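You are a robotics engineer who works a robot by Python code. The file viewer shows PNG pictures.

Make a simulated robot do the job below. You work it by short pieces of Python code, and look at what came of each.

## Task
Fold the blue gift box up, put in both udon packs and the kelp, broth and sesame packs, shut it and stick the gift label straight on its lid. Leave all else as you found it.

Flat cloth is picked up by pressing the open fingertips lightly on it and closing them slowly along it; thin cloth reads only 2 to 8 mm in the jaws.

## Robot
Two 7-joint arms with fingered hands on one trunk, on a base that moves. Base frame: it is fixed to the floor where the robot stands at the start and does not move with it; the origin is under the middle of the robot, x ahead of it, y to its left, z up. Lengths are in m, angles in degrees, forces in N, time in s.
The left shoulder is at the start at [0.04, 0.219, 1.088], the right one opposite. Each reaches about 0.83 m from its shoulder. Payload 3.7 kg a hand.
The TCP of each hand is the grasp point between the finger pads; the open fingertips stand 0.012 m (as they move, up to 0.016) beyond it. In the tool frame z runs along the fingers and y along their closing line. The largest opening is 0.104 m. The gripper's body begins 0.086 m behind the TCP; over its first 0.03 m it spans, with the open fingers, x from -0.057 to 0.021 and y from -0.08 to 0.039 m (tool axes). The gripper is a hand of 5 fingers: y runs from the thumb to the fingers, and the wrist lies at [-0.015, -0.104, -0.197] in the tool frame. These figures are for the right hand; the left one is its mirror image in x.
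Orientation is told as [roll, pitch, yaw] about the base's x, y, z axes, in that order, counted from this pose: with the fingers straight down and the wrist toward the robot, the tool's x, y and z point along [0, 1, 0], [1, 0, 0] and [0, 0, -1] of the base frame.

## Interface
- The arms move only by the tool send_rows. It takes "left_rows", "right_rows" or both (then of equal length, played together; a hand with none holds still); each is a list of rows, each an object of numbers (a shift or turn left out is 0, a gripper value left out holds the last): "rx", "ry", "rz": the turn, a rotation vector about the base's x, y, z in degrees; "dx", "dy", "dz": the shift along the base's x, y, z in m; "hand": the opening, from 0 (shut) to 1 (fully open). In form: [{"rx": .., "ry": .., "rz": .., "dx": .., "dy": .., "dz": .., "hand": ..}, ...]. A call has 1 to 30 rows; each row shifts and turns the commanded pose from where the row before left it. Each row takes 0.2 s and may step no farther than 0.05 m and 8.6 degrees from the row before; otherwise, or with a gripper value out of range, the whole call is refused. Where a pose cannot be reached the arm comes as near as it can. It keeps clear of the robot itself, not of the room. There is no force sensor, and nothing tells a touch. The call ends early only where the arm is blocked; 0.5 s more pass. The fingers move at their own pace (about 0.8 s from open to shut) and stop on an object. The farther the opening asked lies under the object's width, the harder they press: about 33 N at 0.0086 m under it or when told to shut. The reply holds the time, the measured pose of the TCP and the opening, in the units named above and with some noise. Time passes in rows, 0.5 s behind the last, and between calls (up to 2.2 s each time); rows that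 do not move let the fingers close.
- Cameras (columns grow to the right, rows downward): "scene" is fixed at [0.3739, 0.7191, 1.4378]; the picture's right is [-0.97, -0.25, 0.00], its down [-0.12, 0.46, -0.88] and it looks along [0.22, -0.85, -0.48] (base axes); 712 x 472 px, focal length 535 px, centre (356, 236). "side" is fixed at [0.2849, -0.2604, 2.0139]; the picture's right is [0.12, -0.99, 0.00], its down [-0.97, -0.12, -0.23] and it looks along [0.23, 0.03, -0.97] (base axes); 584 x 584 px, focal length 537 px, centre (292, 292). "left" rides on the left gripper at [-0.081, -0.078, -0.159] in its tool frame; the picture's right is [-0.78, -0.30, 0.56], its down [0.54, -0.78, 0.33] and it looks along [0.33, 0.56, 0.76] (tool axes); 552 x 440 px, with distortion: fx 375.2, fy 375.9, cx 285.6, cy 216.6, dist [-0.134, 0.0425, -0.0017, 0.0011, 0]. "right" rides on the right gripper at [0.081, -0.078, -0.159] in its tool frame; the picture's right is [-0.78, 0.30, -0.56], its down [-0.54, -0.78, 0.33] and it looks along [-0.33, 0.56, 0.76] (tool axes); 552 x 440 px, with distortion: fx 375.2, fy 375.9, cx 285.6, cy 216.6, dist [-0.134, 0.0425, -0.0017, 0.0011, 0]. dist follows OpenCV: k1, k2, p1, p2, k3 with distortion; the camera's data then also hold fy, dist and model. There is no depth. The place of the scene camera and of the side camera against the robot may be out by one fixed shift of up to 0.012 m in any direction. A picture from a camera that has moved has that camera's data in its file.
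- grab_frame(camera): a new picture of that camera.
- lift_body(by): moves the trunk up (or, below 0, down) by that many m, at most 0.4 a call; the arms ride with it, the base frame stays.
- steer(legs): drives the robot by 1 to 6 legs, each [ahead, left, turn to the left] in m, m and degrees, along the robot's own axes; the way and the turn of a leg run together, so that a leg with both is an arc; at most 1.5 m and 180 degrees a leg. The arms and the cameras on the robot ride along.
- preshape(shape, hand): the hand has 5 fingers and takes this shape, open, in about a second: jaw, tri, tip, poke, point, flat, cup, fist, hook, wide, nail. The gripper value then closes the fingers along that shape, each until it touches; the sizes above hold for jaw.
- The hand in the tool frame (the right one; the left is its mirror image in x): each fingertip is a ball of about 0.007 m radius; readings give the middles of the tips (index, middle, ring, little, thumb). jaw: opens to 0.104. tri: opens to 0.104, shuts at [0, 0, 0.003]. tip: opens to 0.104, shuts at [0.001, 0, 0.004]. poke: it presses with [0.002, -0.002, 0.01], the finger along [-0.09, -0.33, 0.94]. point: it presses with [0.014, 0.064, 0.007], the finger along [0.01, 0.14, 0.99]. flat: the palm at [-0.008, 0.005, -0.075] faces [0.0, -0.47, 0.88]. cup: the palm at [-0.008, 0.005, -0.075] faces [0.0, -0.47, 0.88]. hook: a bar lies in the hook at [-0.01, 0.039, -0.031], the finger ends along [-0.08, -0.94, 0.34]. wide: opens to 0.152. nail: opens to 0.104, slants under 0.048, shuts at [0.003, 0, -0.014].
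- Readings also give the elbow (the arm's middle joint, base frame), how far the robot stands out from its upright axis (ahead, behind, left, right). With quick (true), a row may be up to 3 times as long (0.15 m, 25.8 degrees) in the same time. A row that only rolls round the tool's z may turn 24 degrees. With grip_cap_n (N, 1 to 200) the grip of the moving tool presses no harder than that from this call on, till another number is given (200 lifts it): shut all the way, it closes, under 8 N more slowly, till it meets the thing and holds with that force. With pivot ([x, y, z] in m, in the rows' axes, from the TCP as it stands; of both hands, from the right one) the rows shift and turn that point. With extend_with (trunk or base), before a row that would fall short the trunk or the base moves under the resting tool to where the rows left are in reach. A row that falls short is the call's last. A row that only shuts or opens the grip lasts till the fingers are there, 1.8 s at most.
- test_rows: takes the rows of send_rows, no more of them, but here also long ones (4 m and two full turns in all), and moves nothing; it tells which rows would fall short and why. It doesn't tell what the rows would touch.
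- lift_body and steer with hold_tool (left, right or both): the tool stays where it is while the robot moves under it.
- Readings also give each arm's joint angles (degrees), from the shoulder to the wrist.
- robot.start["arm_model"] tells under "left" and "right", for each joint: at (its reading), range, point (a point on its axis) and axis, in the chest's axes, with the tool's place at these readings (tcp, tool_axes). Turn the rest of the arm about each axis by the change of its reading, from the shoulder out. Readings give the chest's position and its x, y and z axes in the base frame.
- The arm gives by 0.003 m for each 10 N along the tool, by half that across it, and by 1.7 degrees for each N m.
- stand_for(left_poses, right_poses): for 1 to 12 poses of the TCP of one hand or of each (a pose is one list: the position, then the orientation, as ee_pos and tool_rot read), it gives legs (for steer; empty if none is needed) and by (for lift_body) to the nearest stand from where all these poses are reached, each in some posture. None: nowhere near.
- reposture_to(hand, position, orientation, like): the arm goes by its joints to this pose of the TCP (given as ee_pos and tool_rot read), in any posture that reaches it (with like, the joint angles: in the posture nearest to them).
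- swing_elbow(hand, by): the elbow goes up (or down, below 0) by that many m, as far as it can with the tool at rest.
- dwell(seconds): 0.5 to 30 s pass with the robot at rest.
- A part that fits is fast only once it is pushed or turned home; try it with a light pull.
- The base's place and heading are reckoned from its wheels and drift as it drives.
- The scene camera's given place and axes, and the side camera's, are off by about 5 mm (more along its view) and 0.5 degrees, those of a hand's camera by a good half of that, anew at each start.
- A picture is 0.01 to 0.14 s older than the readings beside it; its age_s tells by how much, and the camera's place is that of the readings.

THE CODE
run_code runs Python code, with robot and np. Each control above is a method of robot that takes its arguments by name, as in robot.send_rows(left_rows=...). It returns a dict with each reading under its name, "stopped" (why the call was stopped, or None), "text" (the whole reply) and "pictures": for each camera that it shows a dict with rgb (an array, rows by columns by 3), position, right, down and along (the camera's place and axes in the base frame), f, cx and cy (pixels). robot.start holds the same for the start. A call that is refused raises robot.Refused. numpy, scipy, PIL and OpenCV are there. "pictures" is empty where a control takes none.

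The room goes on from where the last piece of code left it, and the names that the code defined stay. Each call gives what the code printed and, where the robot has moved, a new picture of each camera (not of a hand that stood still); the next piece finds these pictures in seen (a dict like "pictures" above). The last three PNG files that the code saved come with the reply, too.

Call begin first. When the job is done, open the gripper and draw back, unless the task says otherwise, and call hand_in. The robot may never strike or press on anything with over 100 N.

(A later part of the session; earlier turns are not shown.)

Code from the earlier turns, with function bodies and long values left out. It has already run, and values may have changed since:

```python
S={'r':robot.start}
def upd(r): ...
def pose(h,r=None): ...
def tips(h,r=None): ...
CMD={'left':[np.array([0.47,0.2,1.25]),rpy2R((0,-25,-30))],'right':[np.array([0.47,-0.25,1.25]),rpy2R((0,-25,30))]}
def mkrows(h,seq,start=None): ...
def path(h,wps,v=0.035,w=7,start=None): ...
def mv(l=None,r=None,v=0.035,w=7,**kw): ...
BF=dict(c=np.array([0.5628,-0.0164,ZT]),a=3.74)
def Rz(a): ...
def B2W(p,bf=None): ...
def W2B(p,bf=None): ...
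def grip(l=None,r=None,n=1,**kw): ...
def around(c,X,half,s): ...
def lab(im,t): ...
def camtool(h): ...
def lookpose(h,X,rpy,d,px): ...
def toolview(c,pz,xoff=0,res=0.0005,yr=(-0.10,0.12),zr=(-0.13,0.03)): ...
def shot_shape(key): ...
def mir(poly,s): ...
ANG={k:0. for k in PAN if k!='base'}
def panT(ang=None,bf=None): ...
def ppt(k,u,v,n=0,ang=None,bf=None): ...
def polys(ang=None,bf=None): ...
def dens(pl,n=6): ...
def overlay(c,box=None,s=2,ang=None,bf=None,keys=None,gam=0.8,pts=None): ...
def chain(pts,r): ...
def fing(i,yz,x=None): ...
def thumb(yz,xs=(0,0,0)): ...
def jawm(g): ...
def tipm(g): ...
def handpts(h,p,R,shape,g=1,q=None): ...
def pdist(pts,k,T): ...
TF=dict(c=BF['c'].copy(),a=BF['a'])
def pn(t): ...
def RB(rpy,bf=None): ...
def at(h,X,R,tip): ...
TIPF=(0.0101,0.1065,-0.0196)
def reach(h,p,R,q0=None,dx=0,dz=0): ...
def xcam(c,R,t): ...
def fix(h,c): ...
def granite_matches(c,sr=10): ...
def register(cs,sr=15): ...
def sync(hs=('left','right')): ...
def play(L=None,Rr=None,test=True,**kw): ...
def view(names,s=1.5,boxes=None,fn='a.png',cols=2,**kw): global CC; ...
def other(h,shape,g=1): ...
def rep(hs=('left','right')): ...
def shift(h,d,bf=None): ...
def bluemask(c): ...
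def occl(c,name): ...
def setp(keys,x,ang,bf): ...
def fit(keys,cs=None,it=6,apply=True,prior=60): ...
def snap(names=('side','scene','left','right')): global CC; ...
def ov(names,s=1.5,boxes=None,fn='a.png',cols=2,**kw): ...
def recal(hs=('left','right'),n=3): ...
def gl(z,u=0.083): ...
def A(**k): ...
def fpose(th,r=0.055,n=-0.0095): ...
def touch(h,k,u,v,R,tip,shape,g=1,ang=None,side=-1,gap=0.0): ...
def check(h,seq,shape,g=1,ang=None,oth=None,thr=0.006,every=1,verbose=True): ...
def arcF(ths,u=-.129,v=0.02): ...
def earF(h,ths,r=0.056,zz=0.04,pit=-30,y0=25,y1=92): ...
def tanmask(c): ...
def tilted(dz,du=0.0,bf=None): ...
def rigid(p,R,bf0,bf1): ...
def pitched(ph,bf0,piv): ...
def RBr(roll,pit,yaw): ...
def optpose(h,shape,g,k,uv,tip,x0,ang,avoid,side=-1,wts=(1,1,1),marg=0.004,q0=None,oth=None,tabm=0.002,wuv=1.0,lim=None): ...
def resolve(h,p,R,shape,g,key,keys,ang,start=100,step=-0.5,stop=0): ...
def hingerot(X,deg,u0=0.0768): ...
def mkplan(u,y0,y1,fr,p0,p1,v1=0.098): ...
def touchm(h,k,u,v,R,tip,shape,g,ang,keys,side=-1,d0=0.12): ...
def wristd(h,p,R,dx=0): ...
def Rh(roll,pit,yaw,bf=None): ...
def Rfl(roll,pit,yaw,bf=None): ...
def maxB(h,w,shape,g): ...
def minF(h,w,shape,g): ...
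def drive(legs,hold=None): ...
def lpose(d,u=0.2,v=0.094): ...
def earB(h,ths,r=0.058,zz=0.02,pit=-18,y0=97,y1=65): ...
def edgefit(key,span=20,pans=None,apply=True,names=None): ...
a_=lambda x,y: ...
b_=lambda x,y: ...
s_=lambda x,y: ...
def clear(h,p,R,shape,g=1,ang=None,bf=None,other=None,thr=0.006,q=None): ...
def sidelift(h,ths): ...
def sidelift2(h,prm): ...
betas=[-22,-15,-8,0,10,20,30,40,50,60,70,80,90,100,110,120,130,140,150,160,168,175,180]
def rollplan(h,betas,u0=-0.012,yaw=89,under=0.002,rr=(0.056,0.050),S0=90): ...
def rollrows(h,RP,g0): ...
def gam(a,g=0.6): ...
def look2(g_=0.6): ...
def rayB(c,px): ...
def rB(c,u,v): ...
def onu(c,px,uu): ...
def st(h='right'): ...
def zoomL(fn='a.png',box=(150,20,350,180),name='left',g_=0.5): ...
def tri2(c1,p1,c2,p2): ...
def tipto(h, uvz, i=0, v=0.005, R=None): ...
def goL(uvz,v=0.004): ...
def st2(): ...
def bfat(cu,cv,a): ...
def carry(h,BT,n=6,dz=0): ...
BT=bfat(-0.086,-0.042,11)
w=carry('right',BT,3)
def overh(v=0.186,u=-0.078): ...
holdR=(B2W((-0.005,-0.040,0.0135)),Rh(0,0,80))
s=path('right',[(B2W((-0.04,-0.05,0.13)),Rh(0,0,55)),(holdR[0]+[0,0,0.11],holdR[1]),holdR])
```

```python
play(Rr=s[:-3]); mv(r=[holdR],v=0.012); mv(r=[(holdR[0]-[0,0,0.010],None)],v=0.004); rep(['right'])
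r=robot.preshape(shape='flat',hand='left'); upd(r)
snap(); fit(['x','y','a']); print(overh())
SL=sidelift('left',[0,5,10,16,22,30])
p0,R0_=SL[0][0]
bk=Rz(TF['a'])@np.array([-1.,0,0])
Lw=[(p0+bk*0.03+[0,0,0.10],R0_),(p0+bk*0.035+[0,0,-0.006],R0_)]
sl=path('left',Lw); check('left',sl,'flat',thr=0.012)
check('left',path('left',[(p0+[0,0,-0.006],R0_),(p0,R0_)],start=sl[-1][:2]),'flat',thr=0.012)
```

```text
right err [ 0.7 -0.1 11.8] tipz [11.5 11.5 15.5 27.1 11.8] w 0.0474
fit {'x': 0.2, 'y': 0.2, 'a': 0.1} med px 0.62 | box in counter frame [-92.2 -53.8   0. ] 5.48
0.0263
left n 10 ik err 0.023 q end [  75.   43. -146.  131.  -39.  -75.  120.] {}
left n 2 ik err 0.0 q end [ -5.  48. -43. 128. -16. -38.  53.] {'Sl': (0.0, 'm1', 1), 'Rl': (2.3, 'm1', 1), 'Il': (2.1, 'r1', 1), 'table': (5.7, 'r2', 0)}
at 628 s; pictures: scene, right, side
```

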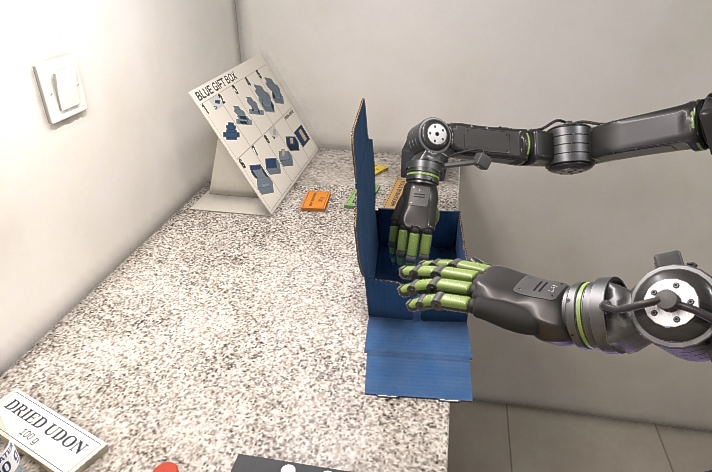

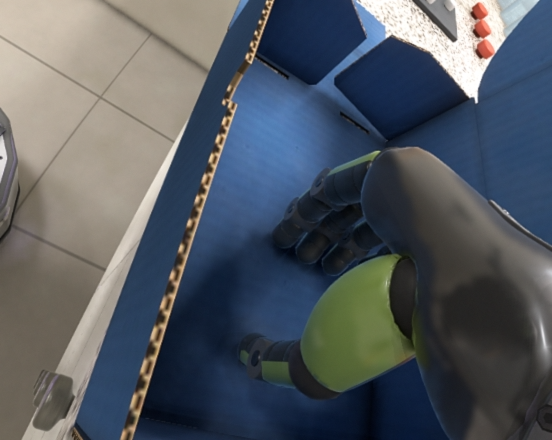

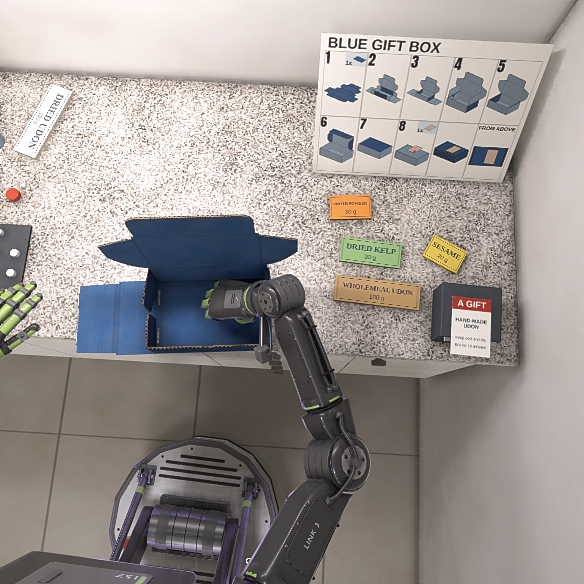

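```python
Xt=p0+R0_@np.array(TIPF)   # fingertip place at lift start
print(Xt, W2B(Xt), W2B(tips('left')[1]))
Lw=[at('left',Xt+bk*0.0+[0,0,0.14],Rfl(0,-22,-65),TIPF),
    at('left',Xt+bk*0.045+[0,0,0.06],Rfl(0,-22,-70),TIPF),
    at('left',Xt+bk*0.045+[0,0,-0.006],Rfl(0,-26,-55),TIPF),
    at('left',Xt+bk*0.030+[0,0,-0.006],R0_,TIPF)]
sl=path('left',Lw,v=0.025); check('left',sl,'flat',thr=0.015)
print(robot.test_rows(left_rows=mkrows('left',sl[:30]))['text'][:300])
```

```text
[0.3718 0.0983 0.8952] [-0.066   0.186  -0.0143] [0.0312 0.2871 0.201 ]
left n 16 ik err 0.0 q end [-28.  23. -16. 130.  10. -33.   1.] {'Sl': (14.3, 'r2', 11), 'Il': (9.8, 'l2', 11)}
every row is in reach
left fingertips at the last pose, as now bent (base frame): [[0.321, 0.082, 0.885], [0.341, 0.098, 0.885], [0.339, 0.122, 0.878], [0.326, 0.151, 0.883], [0.268, 0.074, 0.892]]
at 628 s; pictures: scene, side
```

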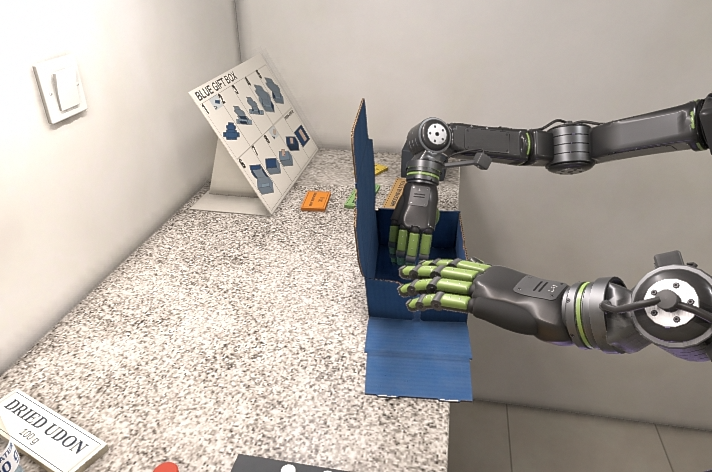

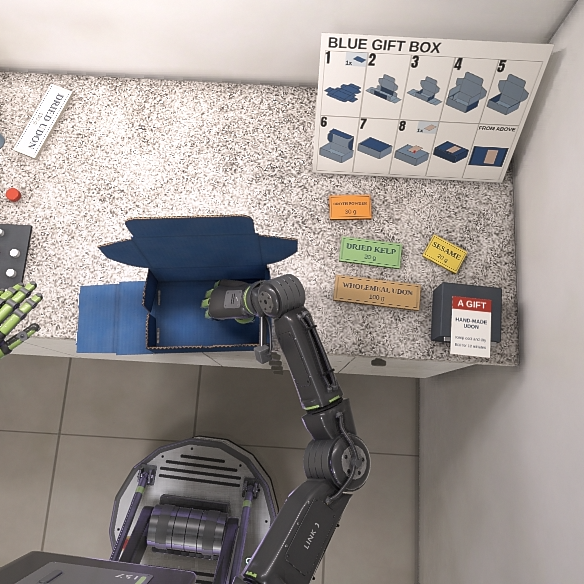

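```python
play(L=sl); rep(['left','right'])
print([W2B(t).round(3) for t in tips('left')])
snap(); fit(['x','y','a'])
```

```text
left err [-0.1  1.9 -0.2] tipz [-20.5 -25.6 -20.3 -19.1 -17.5] w 0.0958
   right err [ 0.5  0.2 12. ] tipz [11.3 11.3 15.8 27.5 12.3] w 0.0465
[array([-0.118,  0.179, -0.021]), array([-0.097,  0.193, -0.026]), array([-0.09 ,  0.215, -0.02 ]), array([-0.098,  0.247, -0.019]), array([-0.171,  0.181, -0.017])]
fit {'x': -0.2, 'y': 0.4, 'a': 0.1} med px 0.55 | box in counter frame [-92.4 -53.3   0. ] 5.53
at 633 s; pictures: scene, left, side
```

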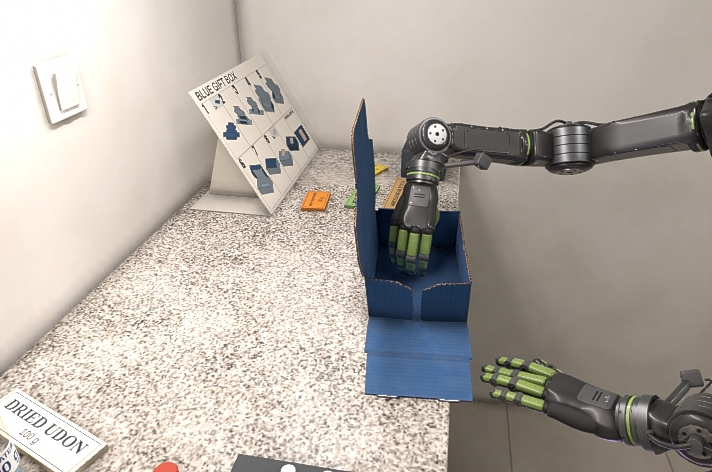

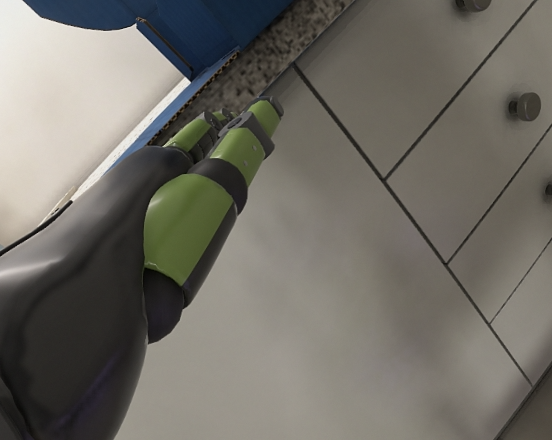

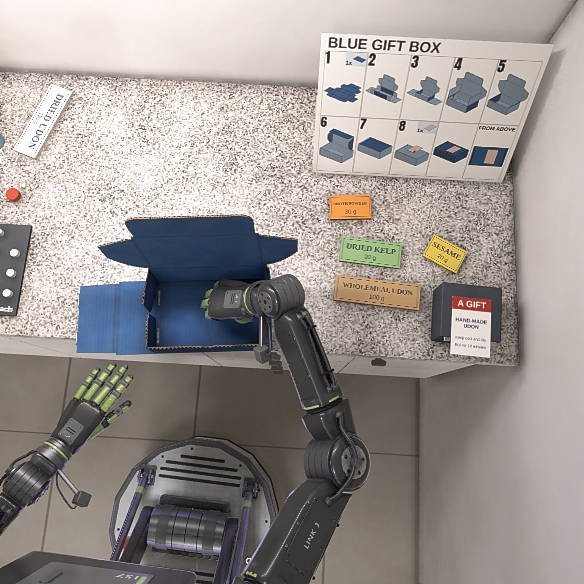

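```python
SL=sidelift('left',[0,5,10,16,22,30])
p0,R0_=SL[0][0]
wp=[(p0+bk*0.002+[0,0,-0.006],R0_)]+[(x[0][0]+bk*(0.002 if i<3 else 0),x[0][1]) for i,x in enumerate(SL)]
play(L=path('left',wp,v=0.008,w=3)); rep(['left','right'])
print([W2B(t).round(3) for t in tips('left')])
ANG['Sl']=27; snap(); fit(['x','y','a','Sl','Il'])
```

```text
left err [ 0.5  1.  -1.1] tipz [23.6 18.2 25.1 25.3 27.4] w 0.0
   right err [ 0.9  0.  12.2] tipz [11.6 12.1 16.1 27.8 13.3] w 0.0475
[array([-0.073,  0.176,  0.024]), array([-0.049,  0.184,  0.018]), array([-0.038,  0.205,  0.025]), array([-0.037,  0.238,  0.025]), array([-0.124,  0.192,  0.027])]
fit {'x': 1.9, 'y': -0.8, 'a': -1.1, 'Sl': 24.3, 'Il': 11.9} med px 0.68 | box in counter frame [-90.5 -54.3   0. ] 4.44
at 637 s; pictures: scene, left, side
```

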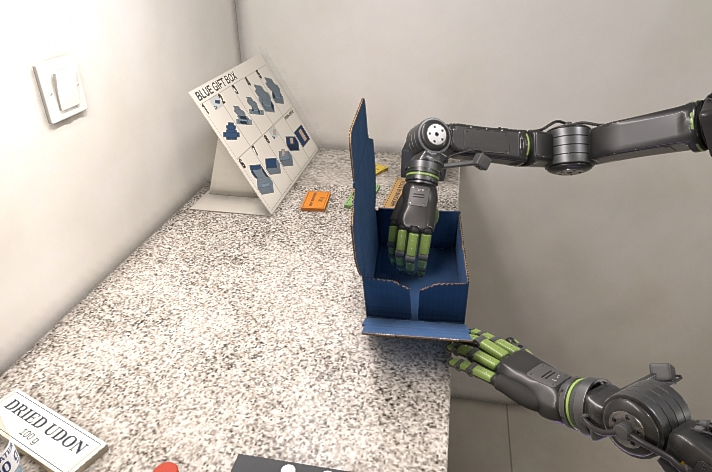

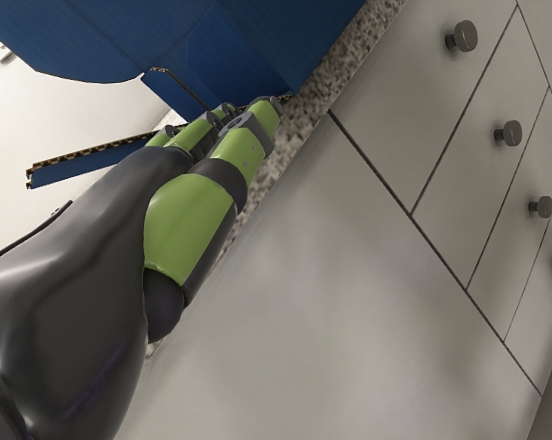

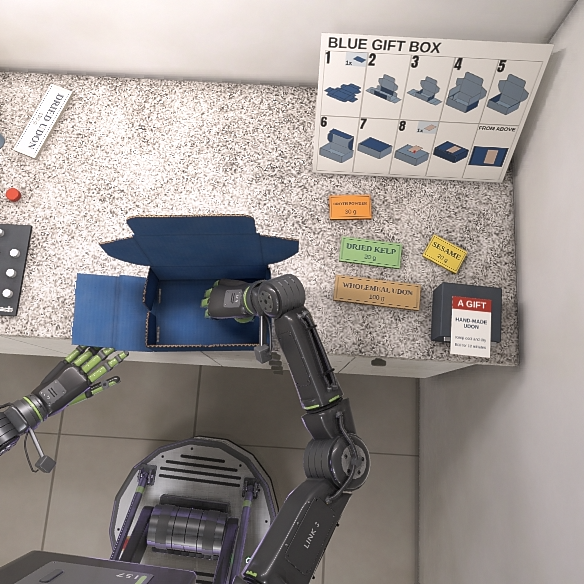

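```python
ANG['Il']=5
SL2=sidelift2('left',[(32,-0.060,52,-25),(34,-0.055,65,-25),(41,-0.035,70,-24),(50,-0.018,73,-22),(60,-0.01,76,-20),(70,-0.01,78,-18),(80,-0.01,80,-16),(90,-0.01,82,-15)])
s=path('left',[x[0] for x in SL2[:5]],v=0.01,w=4)
check('left',s,'flat',thr=0.03,ang=A(Sl=75))
play(L=s); rep(['left','right'])
print([W2B(t).round(3) for t in tips('left')])
ANG['Sl']=57; snap(); fit(['x','y','a','Sl','Il'])
```

```text
left n 14 ik err 0.0 q end [ 33.  52. -41. 100.  98. -50. -48.] {'table': (18.6, 'r2', 0), 'Sl': (16.7, 'm2', 13), 'Rl': (22.4, 'm2', 13), 'Il': (26.6, 'm2', 13)}
   left err [-0.3  2.   0.2] tipz [54.9 54.6 55.3 59.1 62.7] w 0.096
   right err [ 1.3 -0.1 13.2] tipz [13.7 12.8 17.1 28.8 15.3] w 0.0447
[array([-0.035,  0.169,  0.055]), array([-0.01 ,  0.162,  0.055]), array([0.01 , 0.179, 0.055]), array([0.025, 0.206, 0.059]), array([-0.073,  0.205,  0.063])]
fit {'x': 0.4, 'y': -1.3, 'a': 0.1, 'Sl': 58.3, 'Il': 5.9} med px 0.7 | box in counter frame [-90.3 -55.7   0. ] 4.57
at 640 s; pictures: scene, left, side
```

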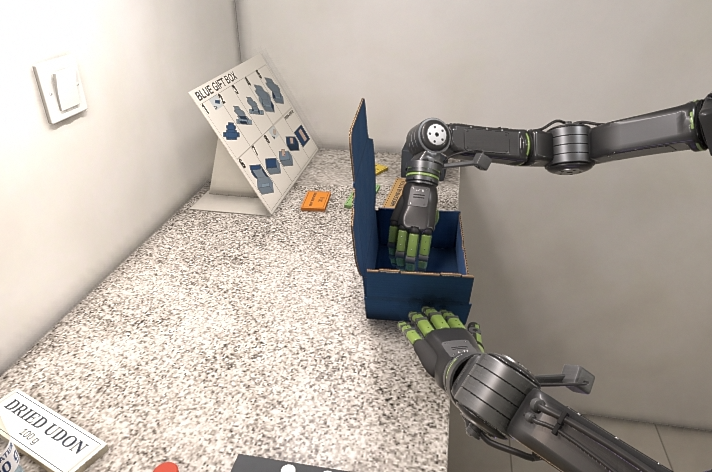

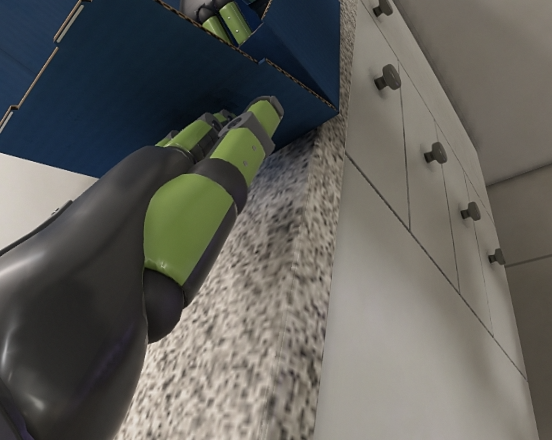

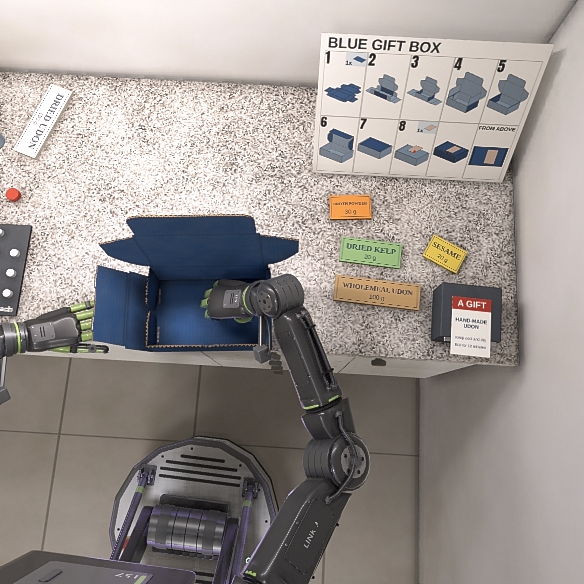

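```python
mv(r=[shift('right',(0,0,-0.002))],v=0.004)
SL2=sidelift2('left',[(70,-0.01,78,-18),(80,-0.01,80,-16),(87,-0.01,82,-15),(92,-0.01,82,-15)])
s=path('left',[x[0] for x in SL2],v=0.008,w=4)
check('left',s,'flat',thr=0.02,ang=A(Sl=95))
play(L=s); rep(['left','right'])
r=robot.dwell(seconds=20); upd(r); rep(['left','right'])
print([W2B(t).round(3) for t in tips('left')])
ANG['Sl']=89; snap(); fit(['x','y','a','Sl','Il']); ov(['left','right','scene','side'],1.2,fn='c.png')
```

```text
left n 6 ik err 0.0 q end [ 48.  49. -52.  97.  98. -55. -45.] {'eFl': (0.8, 'm2', 5), 'eBl': (7.2, 'r2', 5), 'Sl': (3.4, 'm2', 5), 'Rl': (9.9, 'm2', 5), 'Il': (15.2, 'm2', 5)}
   left err [ 0.   4.4 -0.2] tipz [69.4 65.4 69.6 75.3 80.7] w 0.096
   right err [ 1.4  0.  15.1] tipz [13.6 12.7 16.9 28.6 15.2] w 0.0446
   left err [0.  1.8 0.9] tipz [70.3 67.9 70.5 76.2 81.8] w 0.096
   right err [ 1.   0.  12.6] tipz [11.  10.3 14.3 26.  10.5] w 0.0447
[array([-0.033,  0.137,  0.07 ]), array([-0.009,  0.128,  0.068]), array([0.012, 0.143, 0.071]), array([0.03 , 0.168, 0.076]), array([-0.068,  0.176,  0.082])]
fit {'x': -0.3, 'y': -2.8, 'a': 0.2, 'Sl': 98.4, 'Il': -13.3} med px 0.64 | box in counter frame [-90.8 -58.5   0. ] 4.75
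at 662 s; pictures: scene, left, side, c.png
```

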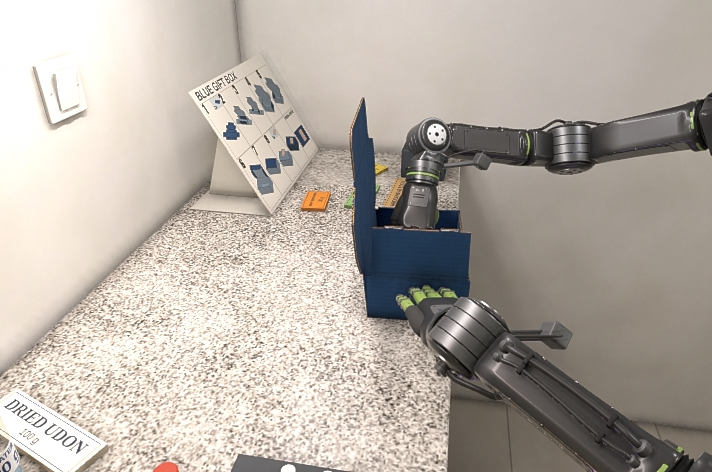

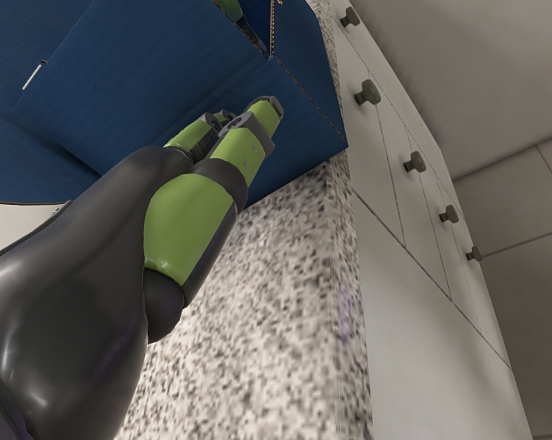

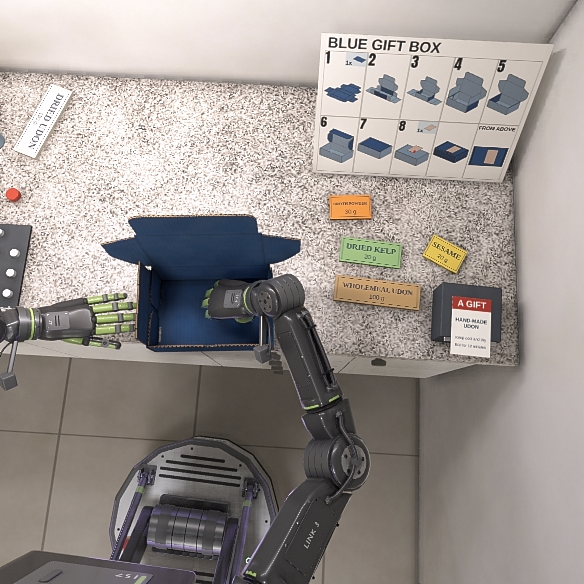

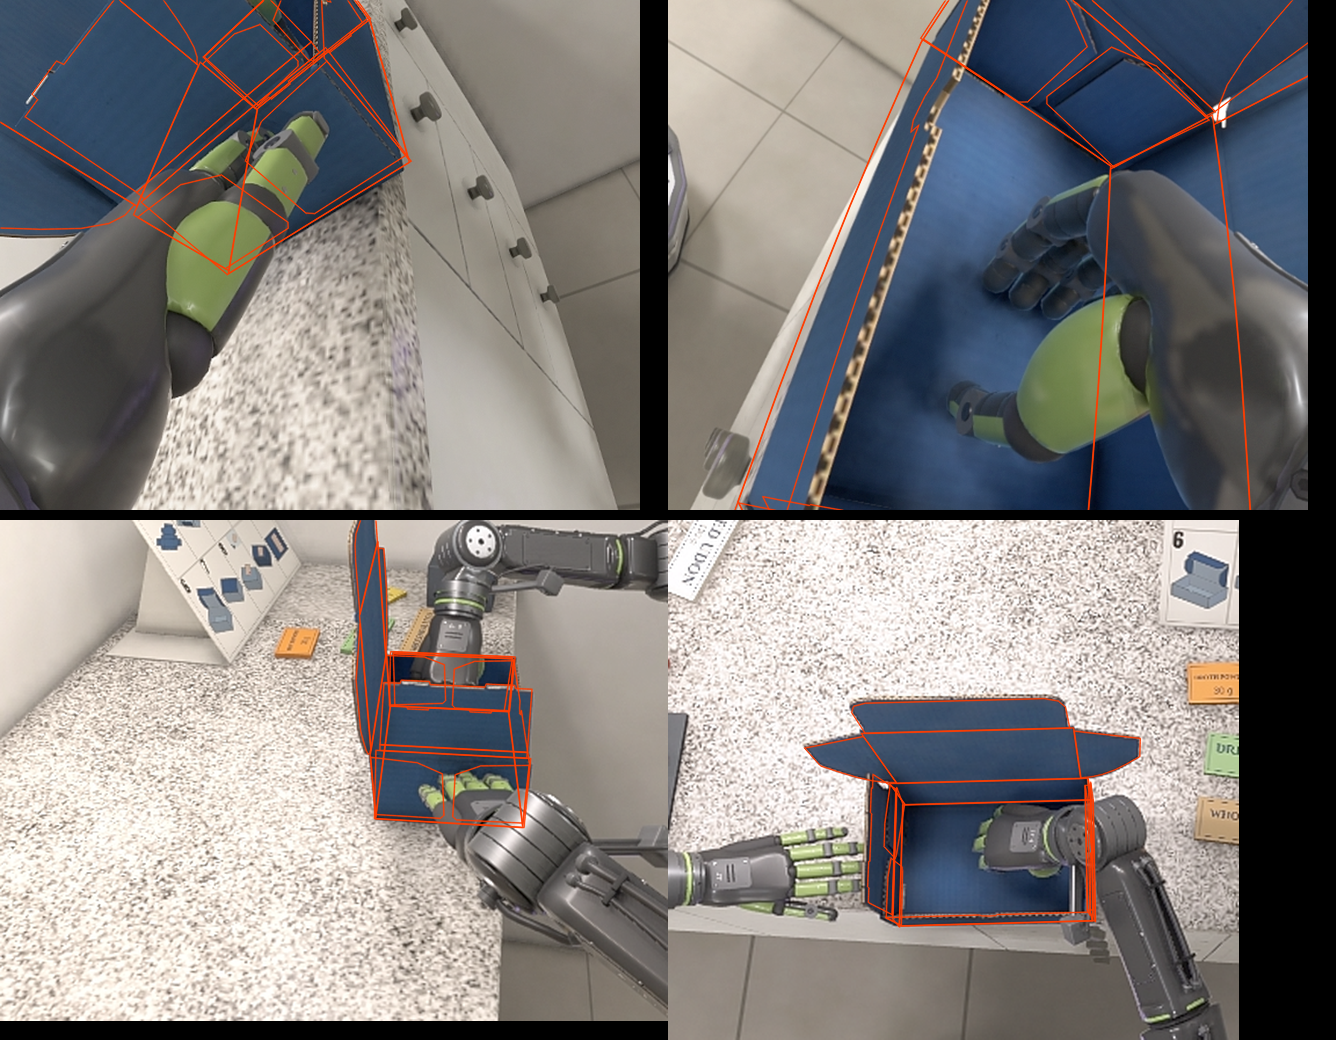

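```python
ANG.update(Sl=90,Il=0)
mv(l=[shift('left',(0,0.03,0.0)),shift('left',(-0.0,0.075,0.03))],v=0.012)
mv(r=[shift('right',(0,0,0.02))],v=0.008)
ANG.update(Sl=68); snap(); fit(['x','y','a','Sl','B','L'])
holdR=(B2W((-0.008,-0.048,0.0135)),Rh(0,0,80))
s=path('right',[(holdR[0]+[0,0,0.006],holdR[1]),holdR],v=0.006); check('right',s,'jaw',0.45,thr=0.015)
play(Rr=s); mv(r=[shift('right',(0,0,-0.011))],v=0.004); rep(['right'])
RP=rollplan('left',betas)
p,R=RP[0][:2]
sl=path('left',[(p+Rz(BF['a'])@np.array([0,0.06,0.03]),R)]); check('left',sl,'flat',thr=0.02)
print(W2B(CMD['left'][0]))
```

```text
fit {'x': 1.6, 'y': 1.3, 'a': 0.0, 'Sl': 69.1, 'B': 87.5, 'L': -2.5} med px 0.66 | box in counter frame [-89.2 -57.3   0. ] 4.78
right n 3 ik err 0.0 q end [ 60.  28. -51.  68.  89. -82. -61.] {'base': (-0.2, 'i2', 2), 'table': (2.0, 'i2', 2), 'eFr': (14.7, 'th0', 2), 'Rr': (12.8, 'th0', 1), 'Ir': (10.4, 'th0', 1)}
   right err [-0.4  0.5 12. ] tipz [10.6 10.9 14.9 26.5 11.5] w 0.0469
left n 5 ik err 0.0 q end [ 41.  50. -32.  83. 135. -68. -75.] {'Il': (19.1, 'm2', 1)}
[-0.0337  0.2991  0.0504]
at 667 s; pictures: scene, right, left, side
```

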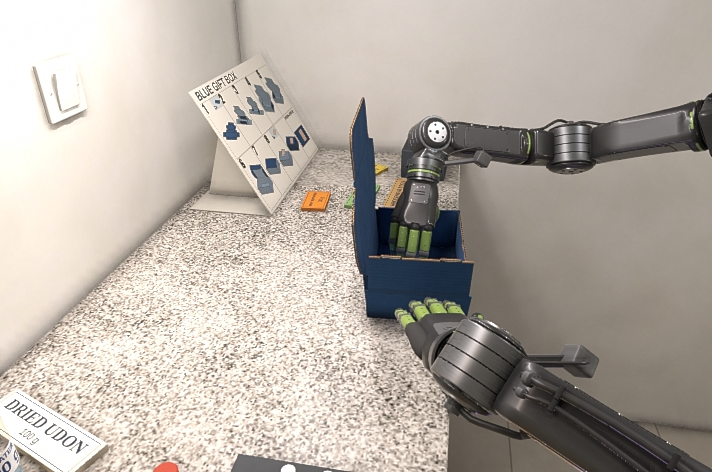

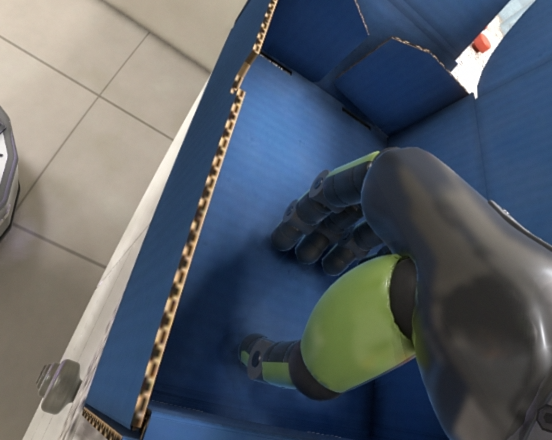

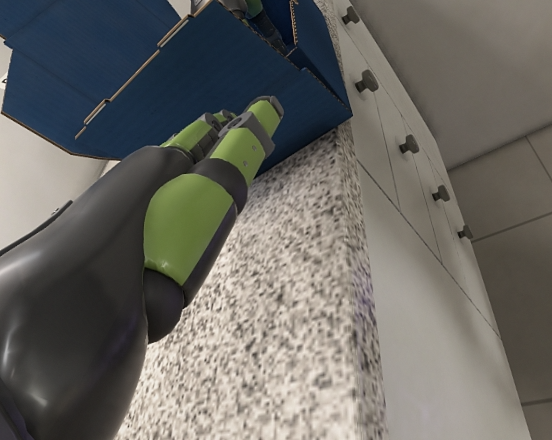

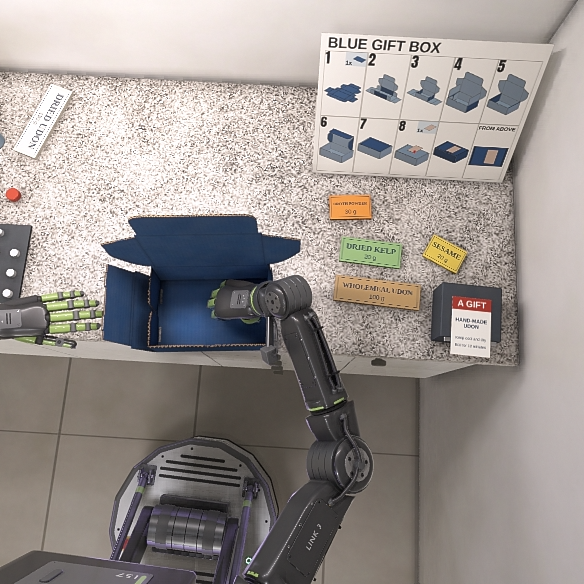

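```python
p,R=RP[0][:2]
pre=(p+Rz(BF['a'])@np.array([0,0.06,0.0]),R)
mv(l=[(CMD['left'][0]+[0,0,0.03],None),pre],v=0.02)
r=robot.preshape(shape='jaw',hand='left'); upd(r)
grip(l=0.75,n=2)
g=0.75
s=path('left',[(p+Rz(BF['a'])@np.array([0,0.004,0.0]),R)],v=0.012); check('left',s,'jaw',0.75,thr=0.015)
play(L=s)
seq,g=rollrows('left',RP[1:7],g); play(L=seq); rep(['left','right'])
ANG.update(RP[6][3]); snap(); ov(['left','right','scene','side'],1.2,fn='c.png')
```

```text
left n 5 ik err 0.0 q end [ 40.  44. -36.  84. 131. -62. -75.] {'Il': (2.6, 'm1', 4)}
   left err [0.4 0.8 0.5] tipz [141.  138.7 142.3 148.2  68.3] w 0.0789
   right err [ 0.1  0.8 12.1] tipz [10.6 11.1 15.  26.6 11.5] w 0.0468
at 677 s; pictures: scene, left, side, c.png
```

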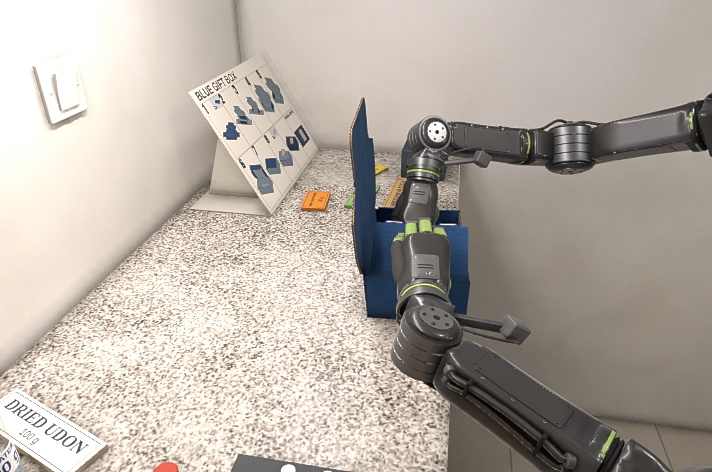

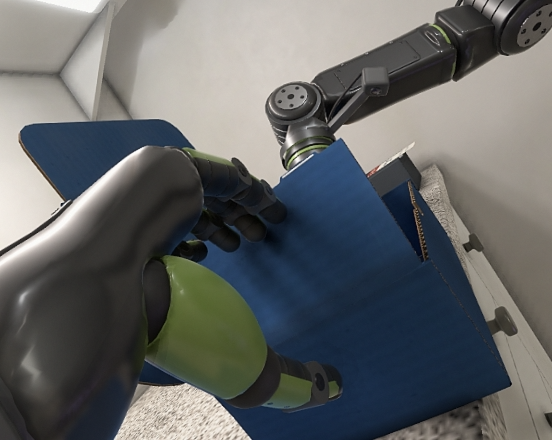

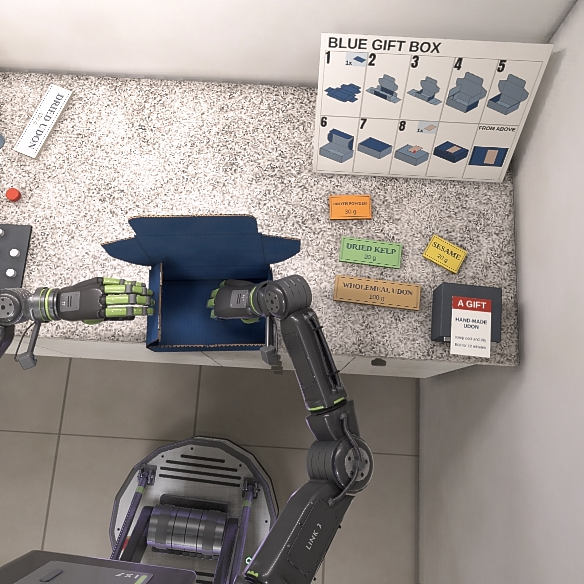

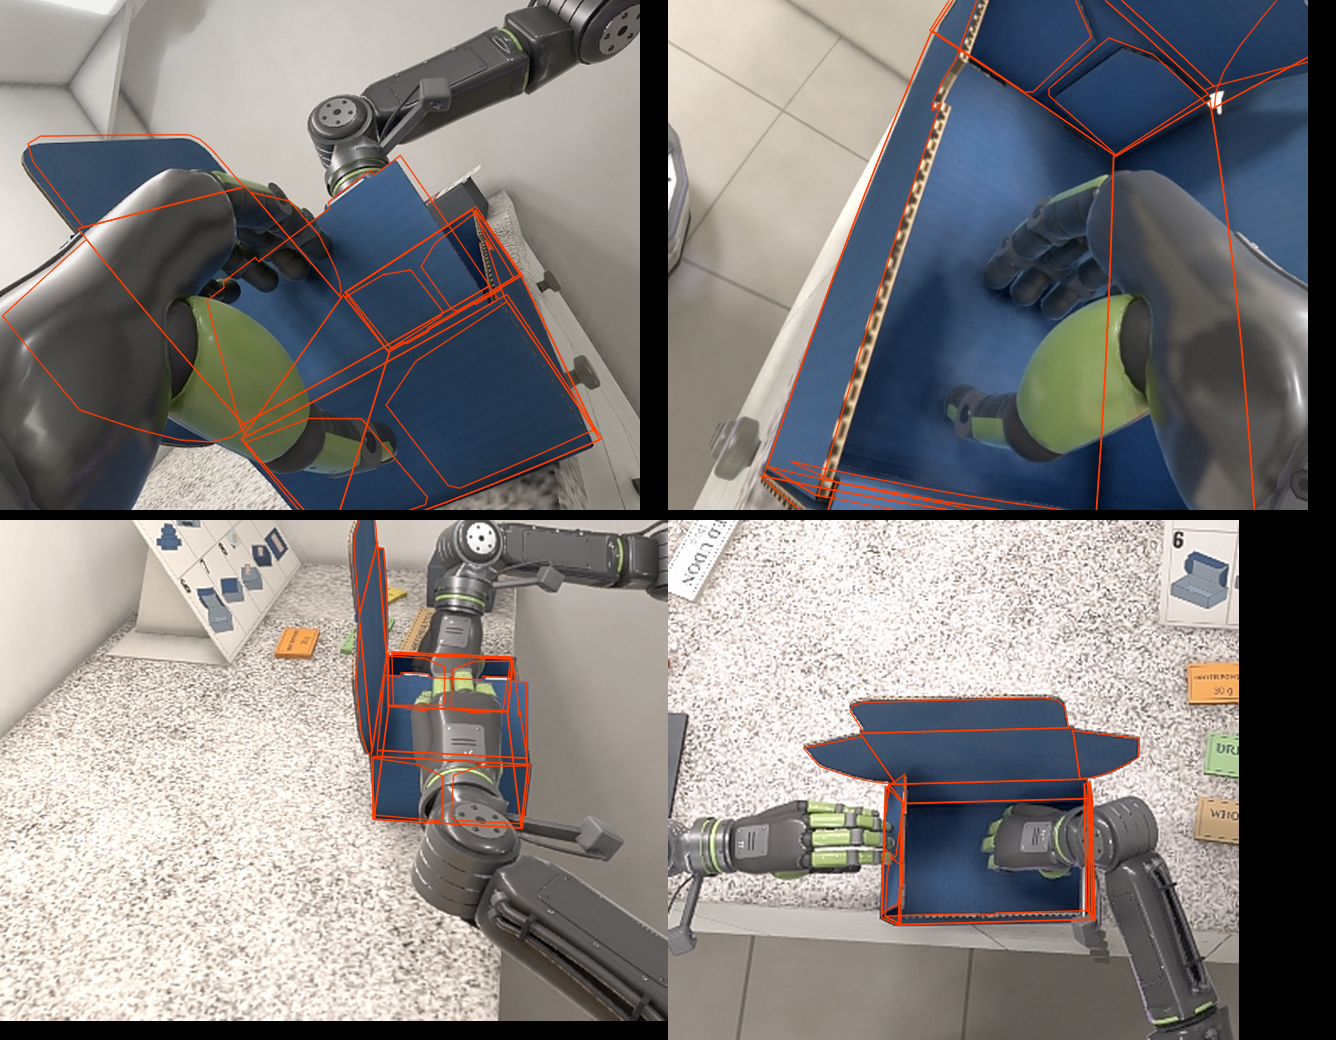

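```python
seq,g=rollrows('left',RP[7:13],g); play(L=seq); rep(['left','right'])
ANG.update(RP[12][3]); snap(); ov(['left','right'],1.3,fn='c.png')
```

```text
left err [-0.7  2.3  0.7] tipz [ 92.6  93.1  93.9 105.   48.8] w 0.0659
   right err [ 0.5  0.6 12.4] tipz [10.7 11.2 15.  26.6 10.9] w 0.0456
at 680 s; pictures: scene, left, side, c.png
```

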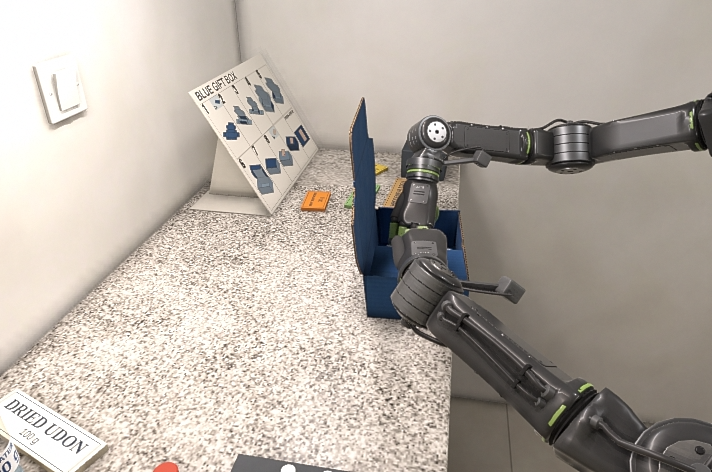

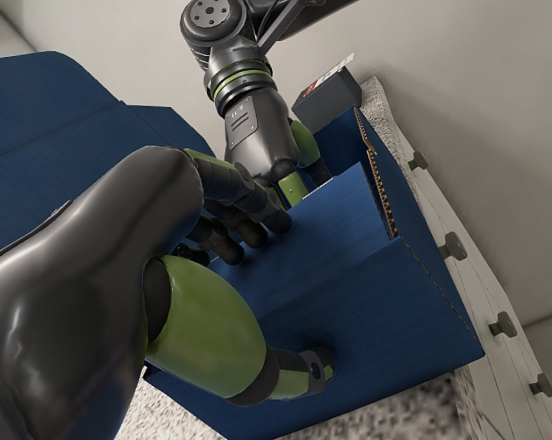

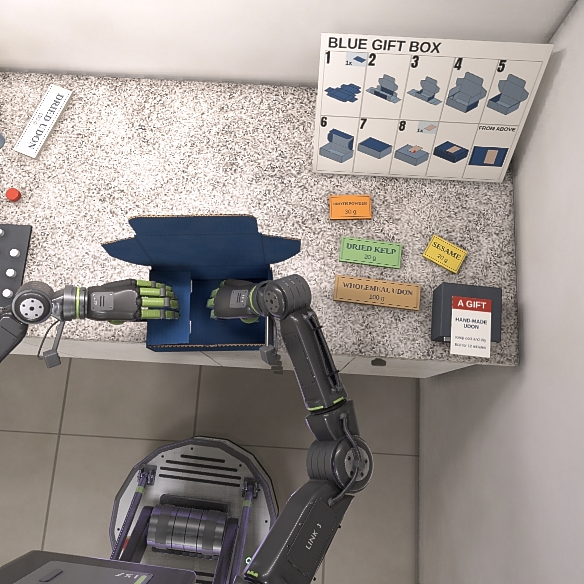

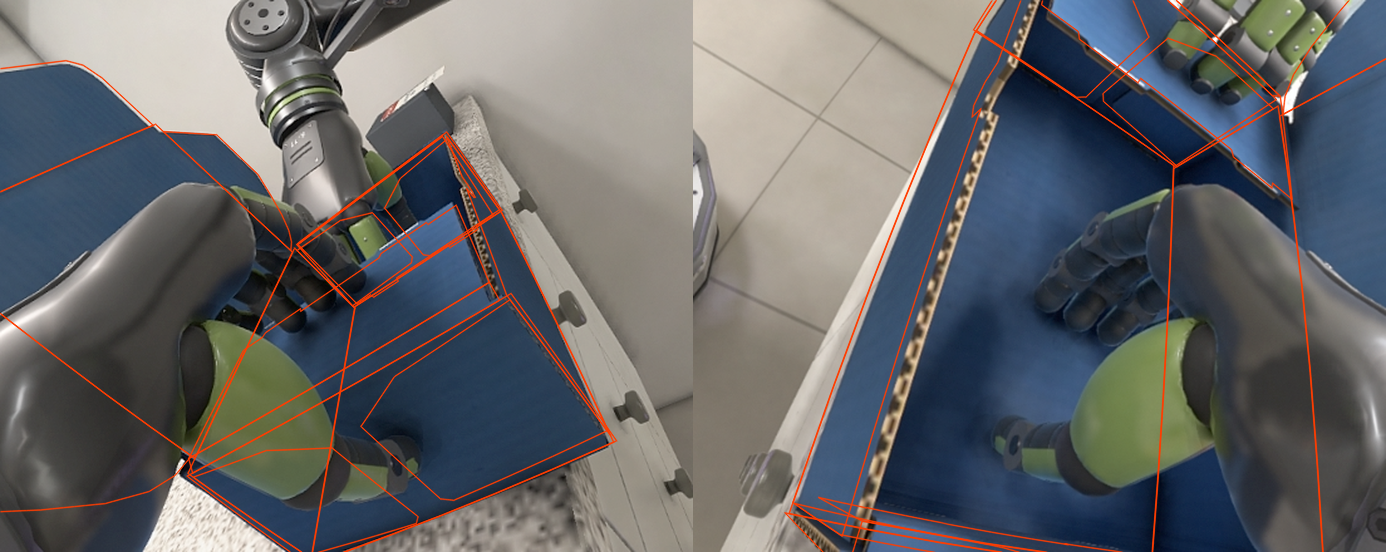

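```python
BF['c']=BF['c']+Rz(BF['a'])@np.array([0.002,0.002,0])
RP=rollplan('left',betas)
seq,g=rollrows('left',RP[13:18],g); play(L=seq); rep(['left','right']); print(g,[W2B(t).round(4) for t in tips('left')])
Rlow=RB((0,0,-89))
mv(l=[(B2W((-0.010,0.1025,0.036)),RB((0,-3,-89)),0.39),(B2W((-0.010,0.1015,0.021)),Rlow,0.39)],v=0.008,w=4)
rep(['left','right']); print([W2B(t).round(4) for t in tips('left')])
zoomL('a.png',(200,0,420,180),'right',0.5)
```

```text
left err [0.6 0.5 2.7] tipz [49.4 49.6 53.8 65.4 41.9] w 0.0388
   right err [ 0.1  0.5 12.3] tipz [10.7 10.5 15.  26.6 11.9] w 0.046
0.38477791626002816 [array([-0.0174,  0.0753,  0.0494]), array([0.0002, 0.0754, 0.0496]), array([0.0161, 0.075 , 0.0538]), array([0.0323, 0.0802, 0.0654]), array([-0.0117,  0.1264,  0.0419])]
   left err [ 1.1 -0.3 -0.8] tipz [16.2 16.4 20.  32.  17.5] w 0.0403
   right err [-0.2  0.3 12.3] tipz [10.2 10.3 15.1 26.7 11.7] w 0.0461
[array([-0.0157,  0.0733,  0.0162]), array([0.0028, 0.0721, 0.0164]), array([0.0186, 0.0732, 0.02  ]), array([0.0338, 0.0758, 0.032 ]), array([-0.0084,  0.1277,  0.0175])]
at 683 s; pictures: scene, left, side, a.png
```

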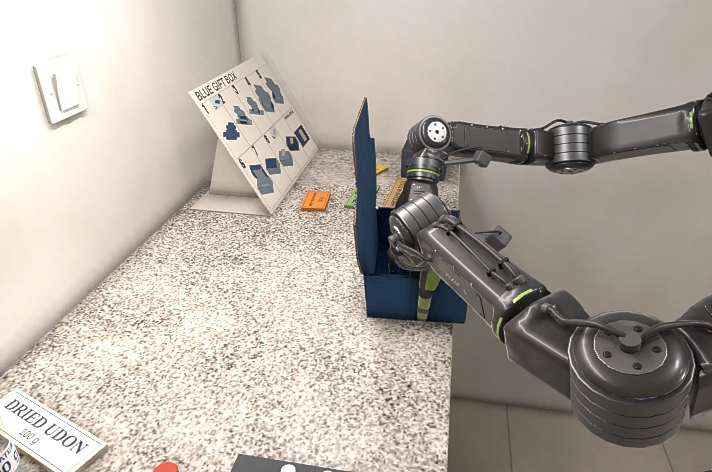

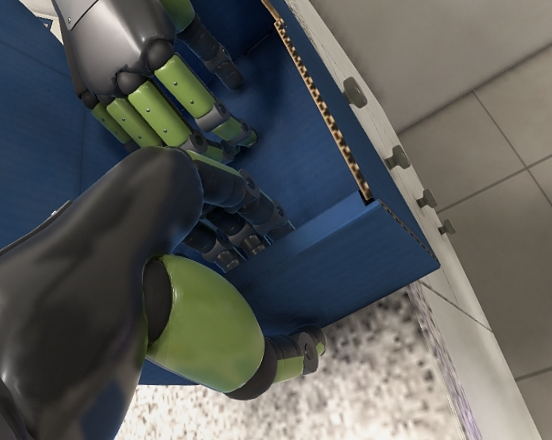

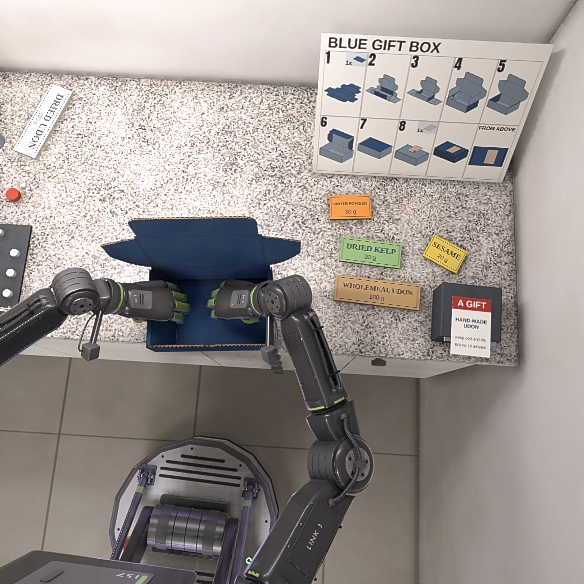

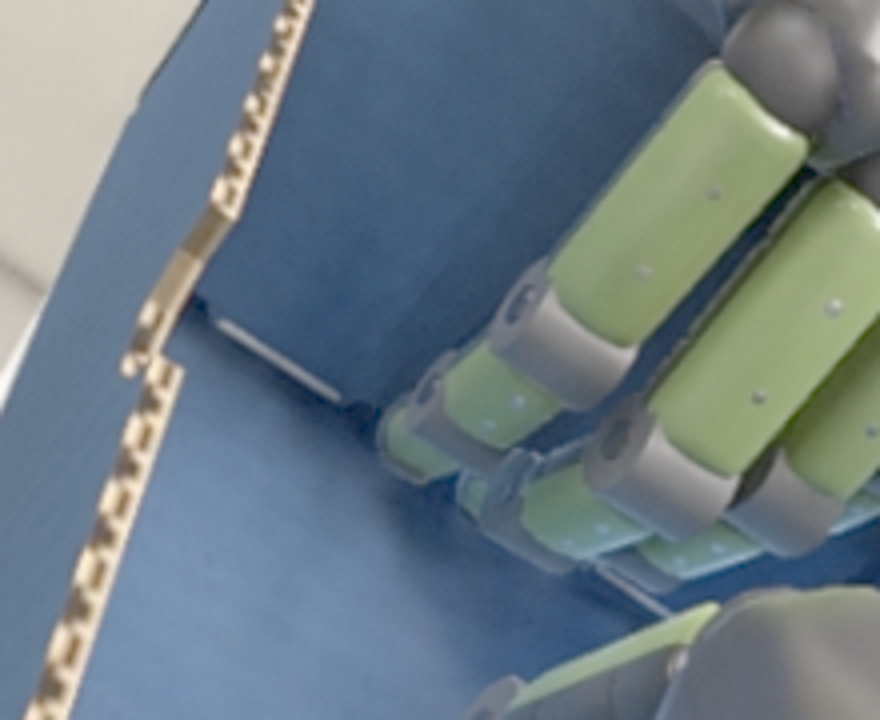

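```python
def st3(h='left'):
    tr=[W2B(t) for t in tips(h)]
    print(h,'err',(Rz(-BF['a'])@(pose(h)[0]-CMD[h][0])*1000).round(1),'v',[float(round(t[1]*1000,1)) for t in tr],'z',[float(round(t[2]*1000,1)) for t in tr],'w',S['r'][h+'_gripper_width'])
seq=[]
for gg in (0.33,0.27,0.21,0.15,0.10):
    seq.append((B2W((-0.010,0.1015+(0.39-gg)*0.052*0.85,0.020)),Rlow,gg))
seq.append(seq[-1])
play(L=seq); st3(); st3('right')
zoomL('a.png',(200,0,420,180),'right',0.5)
zoomL('b.png',(300,150,440,290),'left',0.55)
```

```text
left err [ 1.9 -0.3 -1.1] v [102.2, 101.9, 102.2, 102.3, 121.7] z [15.9, 16.9, 19.6, 30.0, 17.8] w 0.0124
right err [ 0.8 -4.1 12.2] v [-23.8, -23.3, -28.1, -28.7, -86.1] z [10.8, 10.8, 15.1, 26.8, 12.4] w 0.0485
at 685 s; pictures: scene, left, side, a.png, b.png
```

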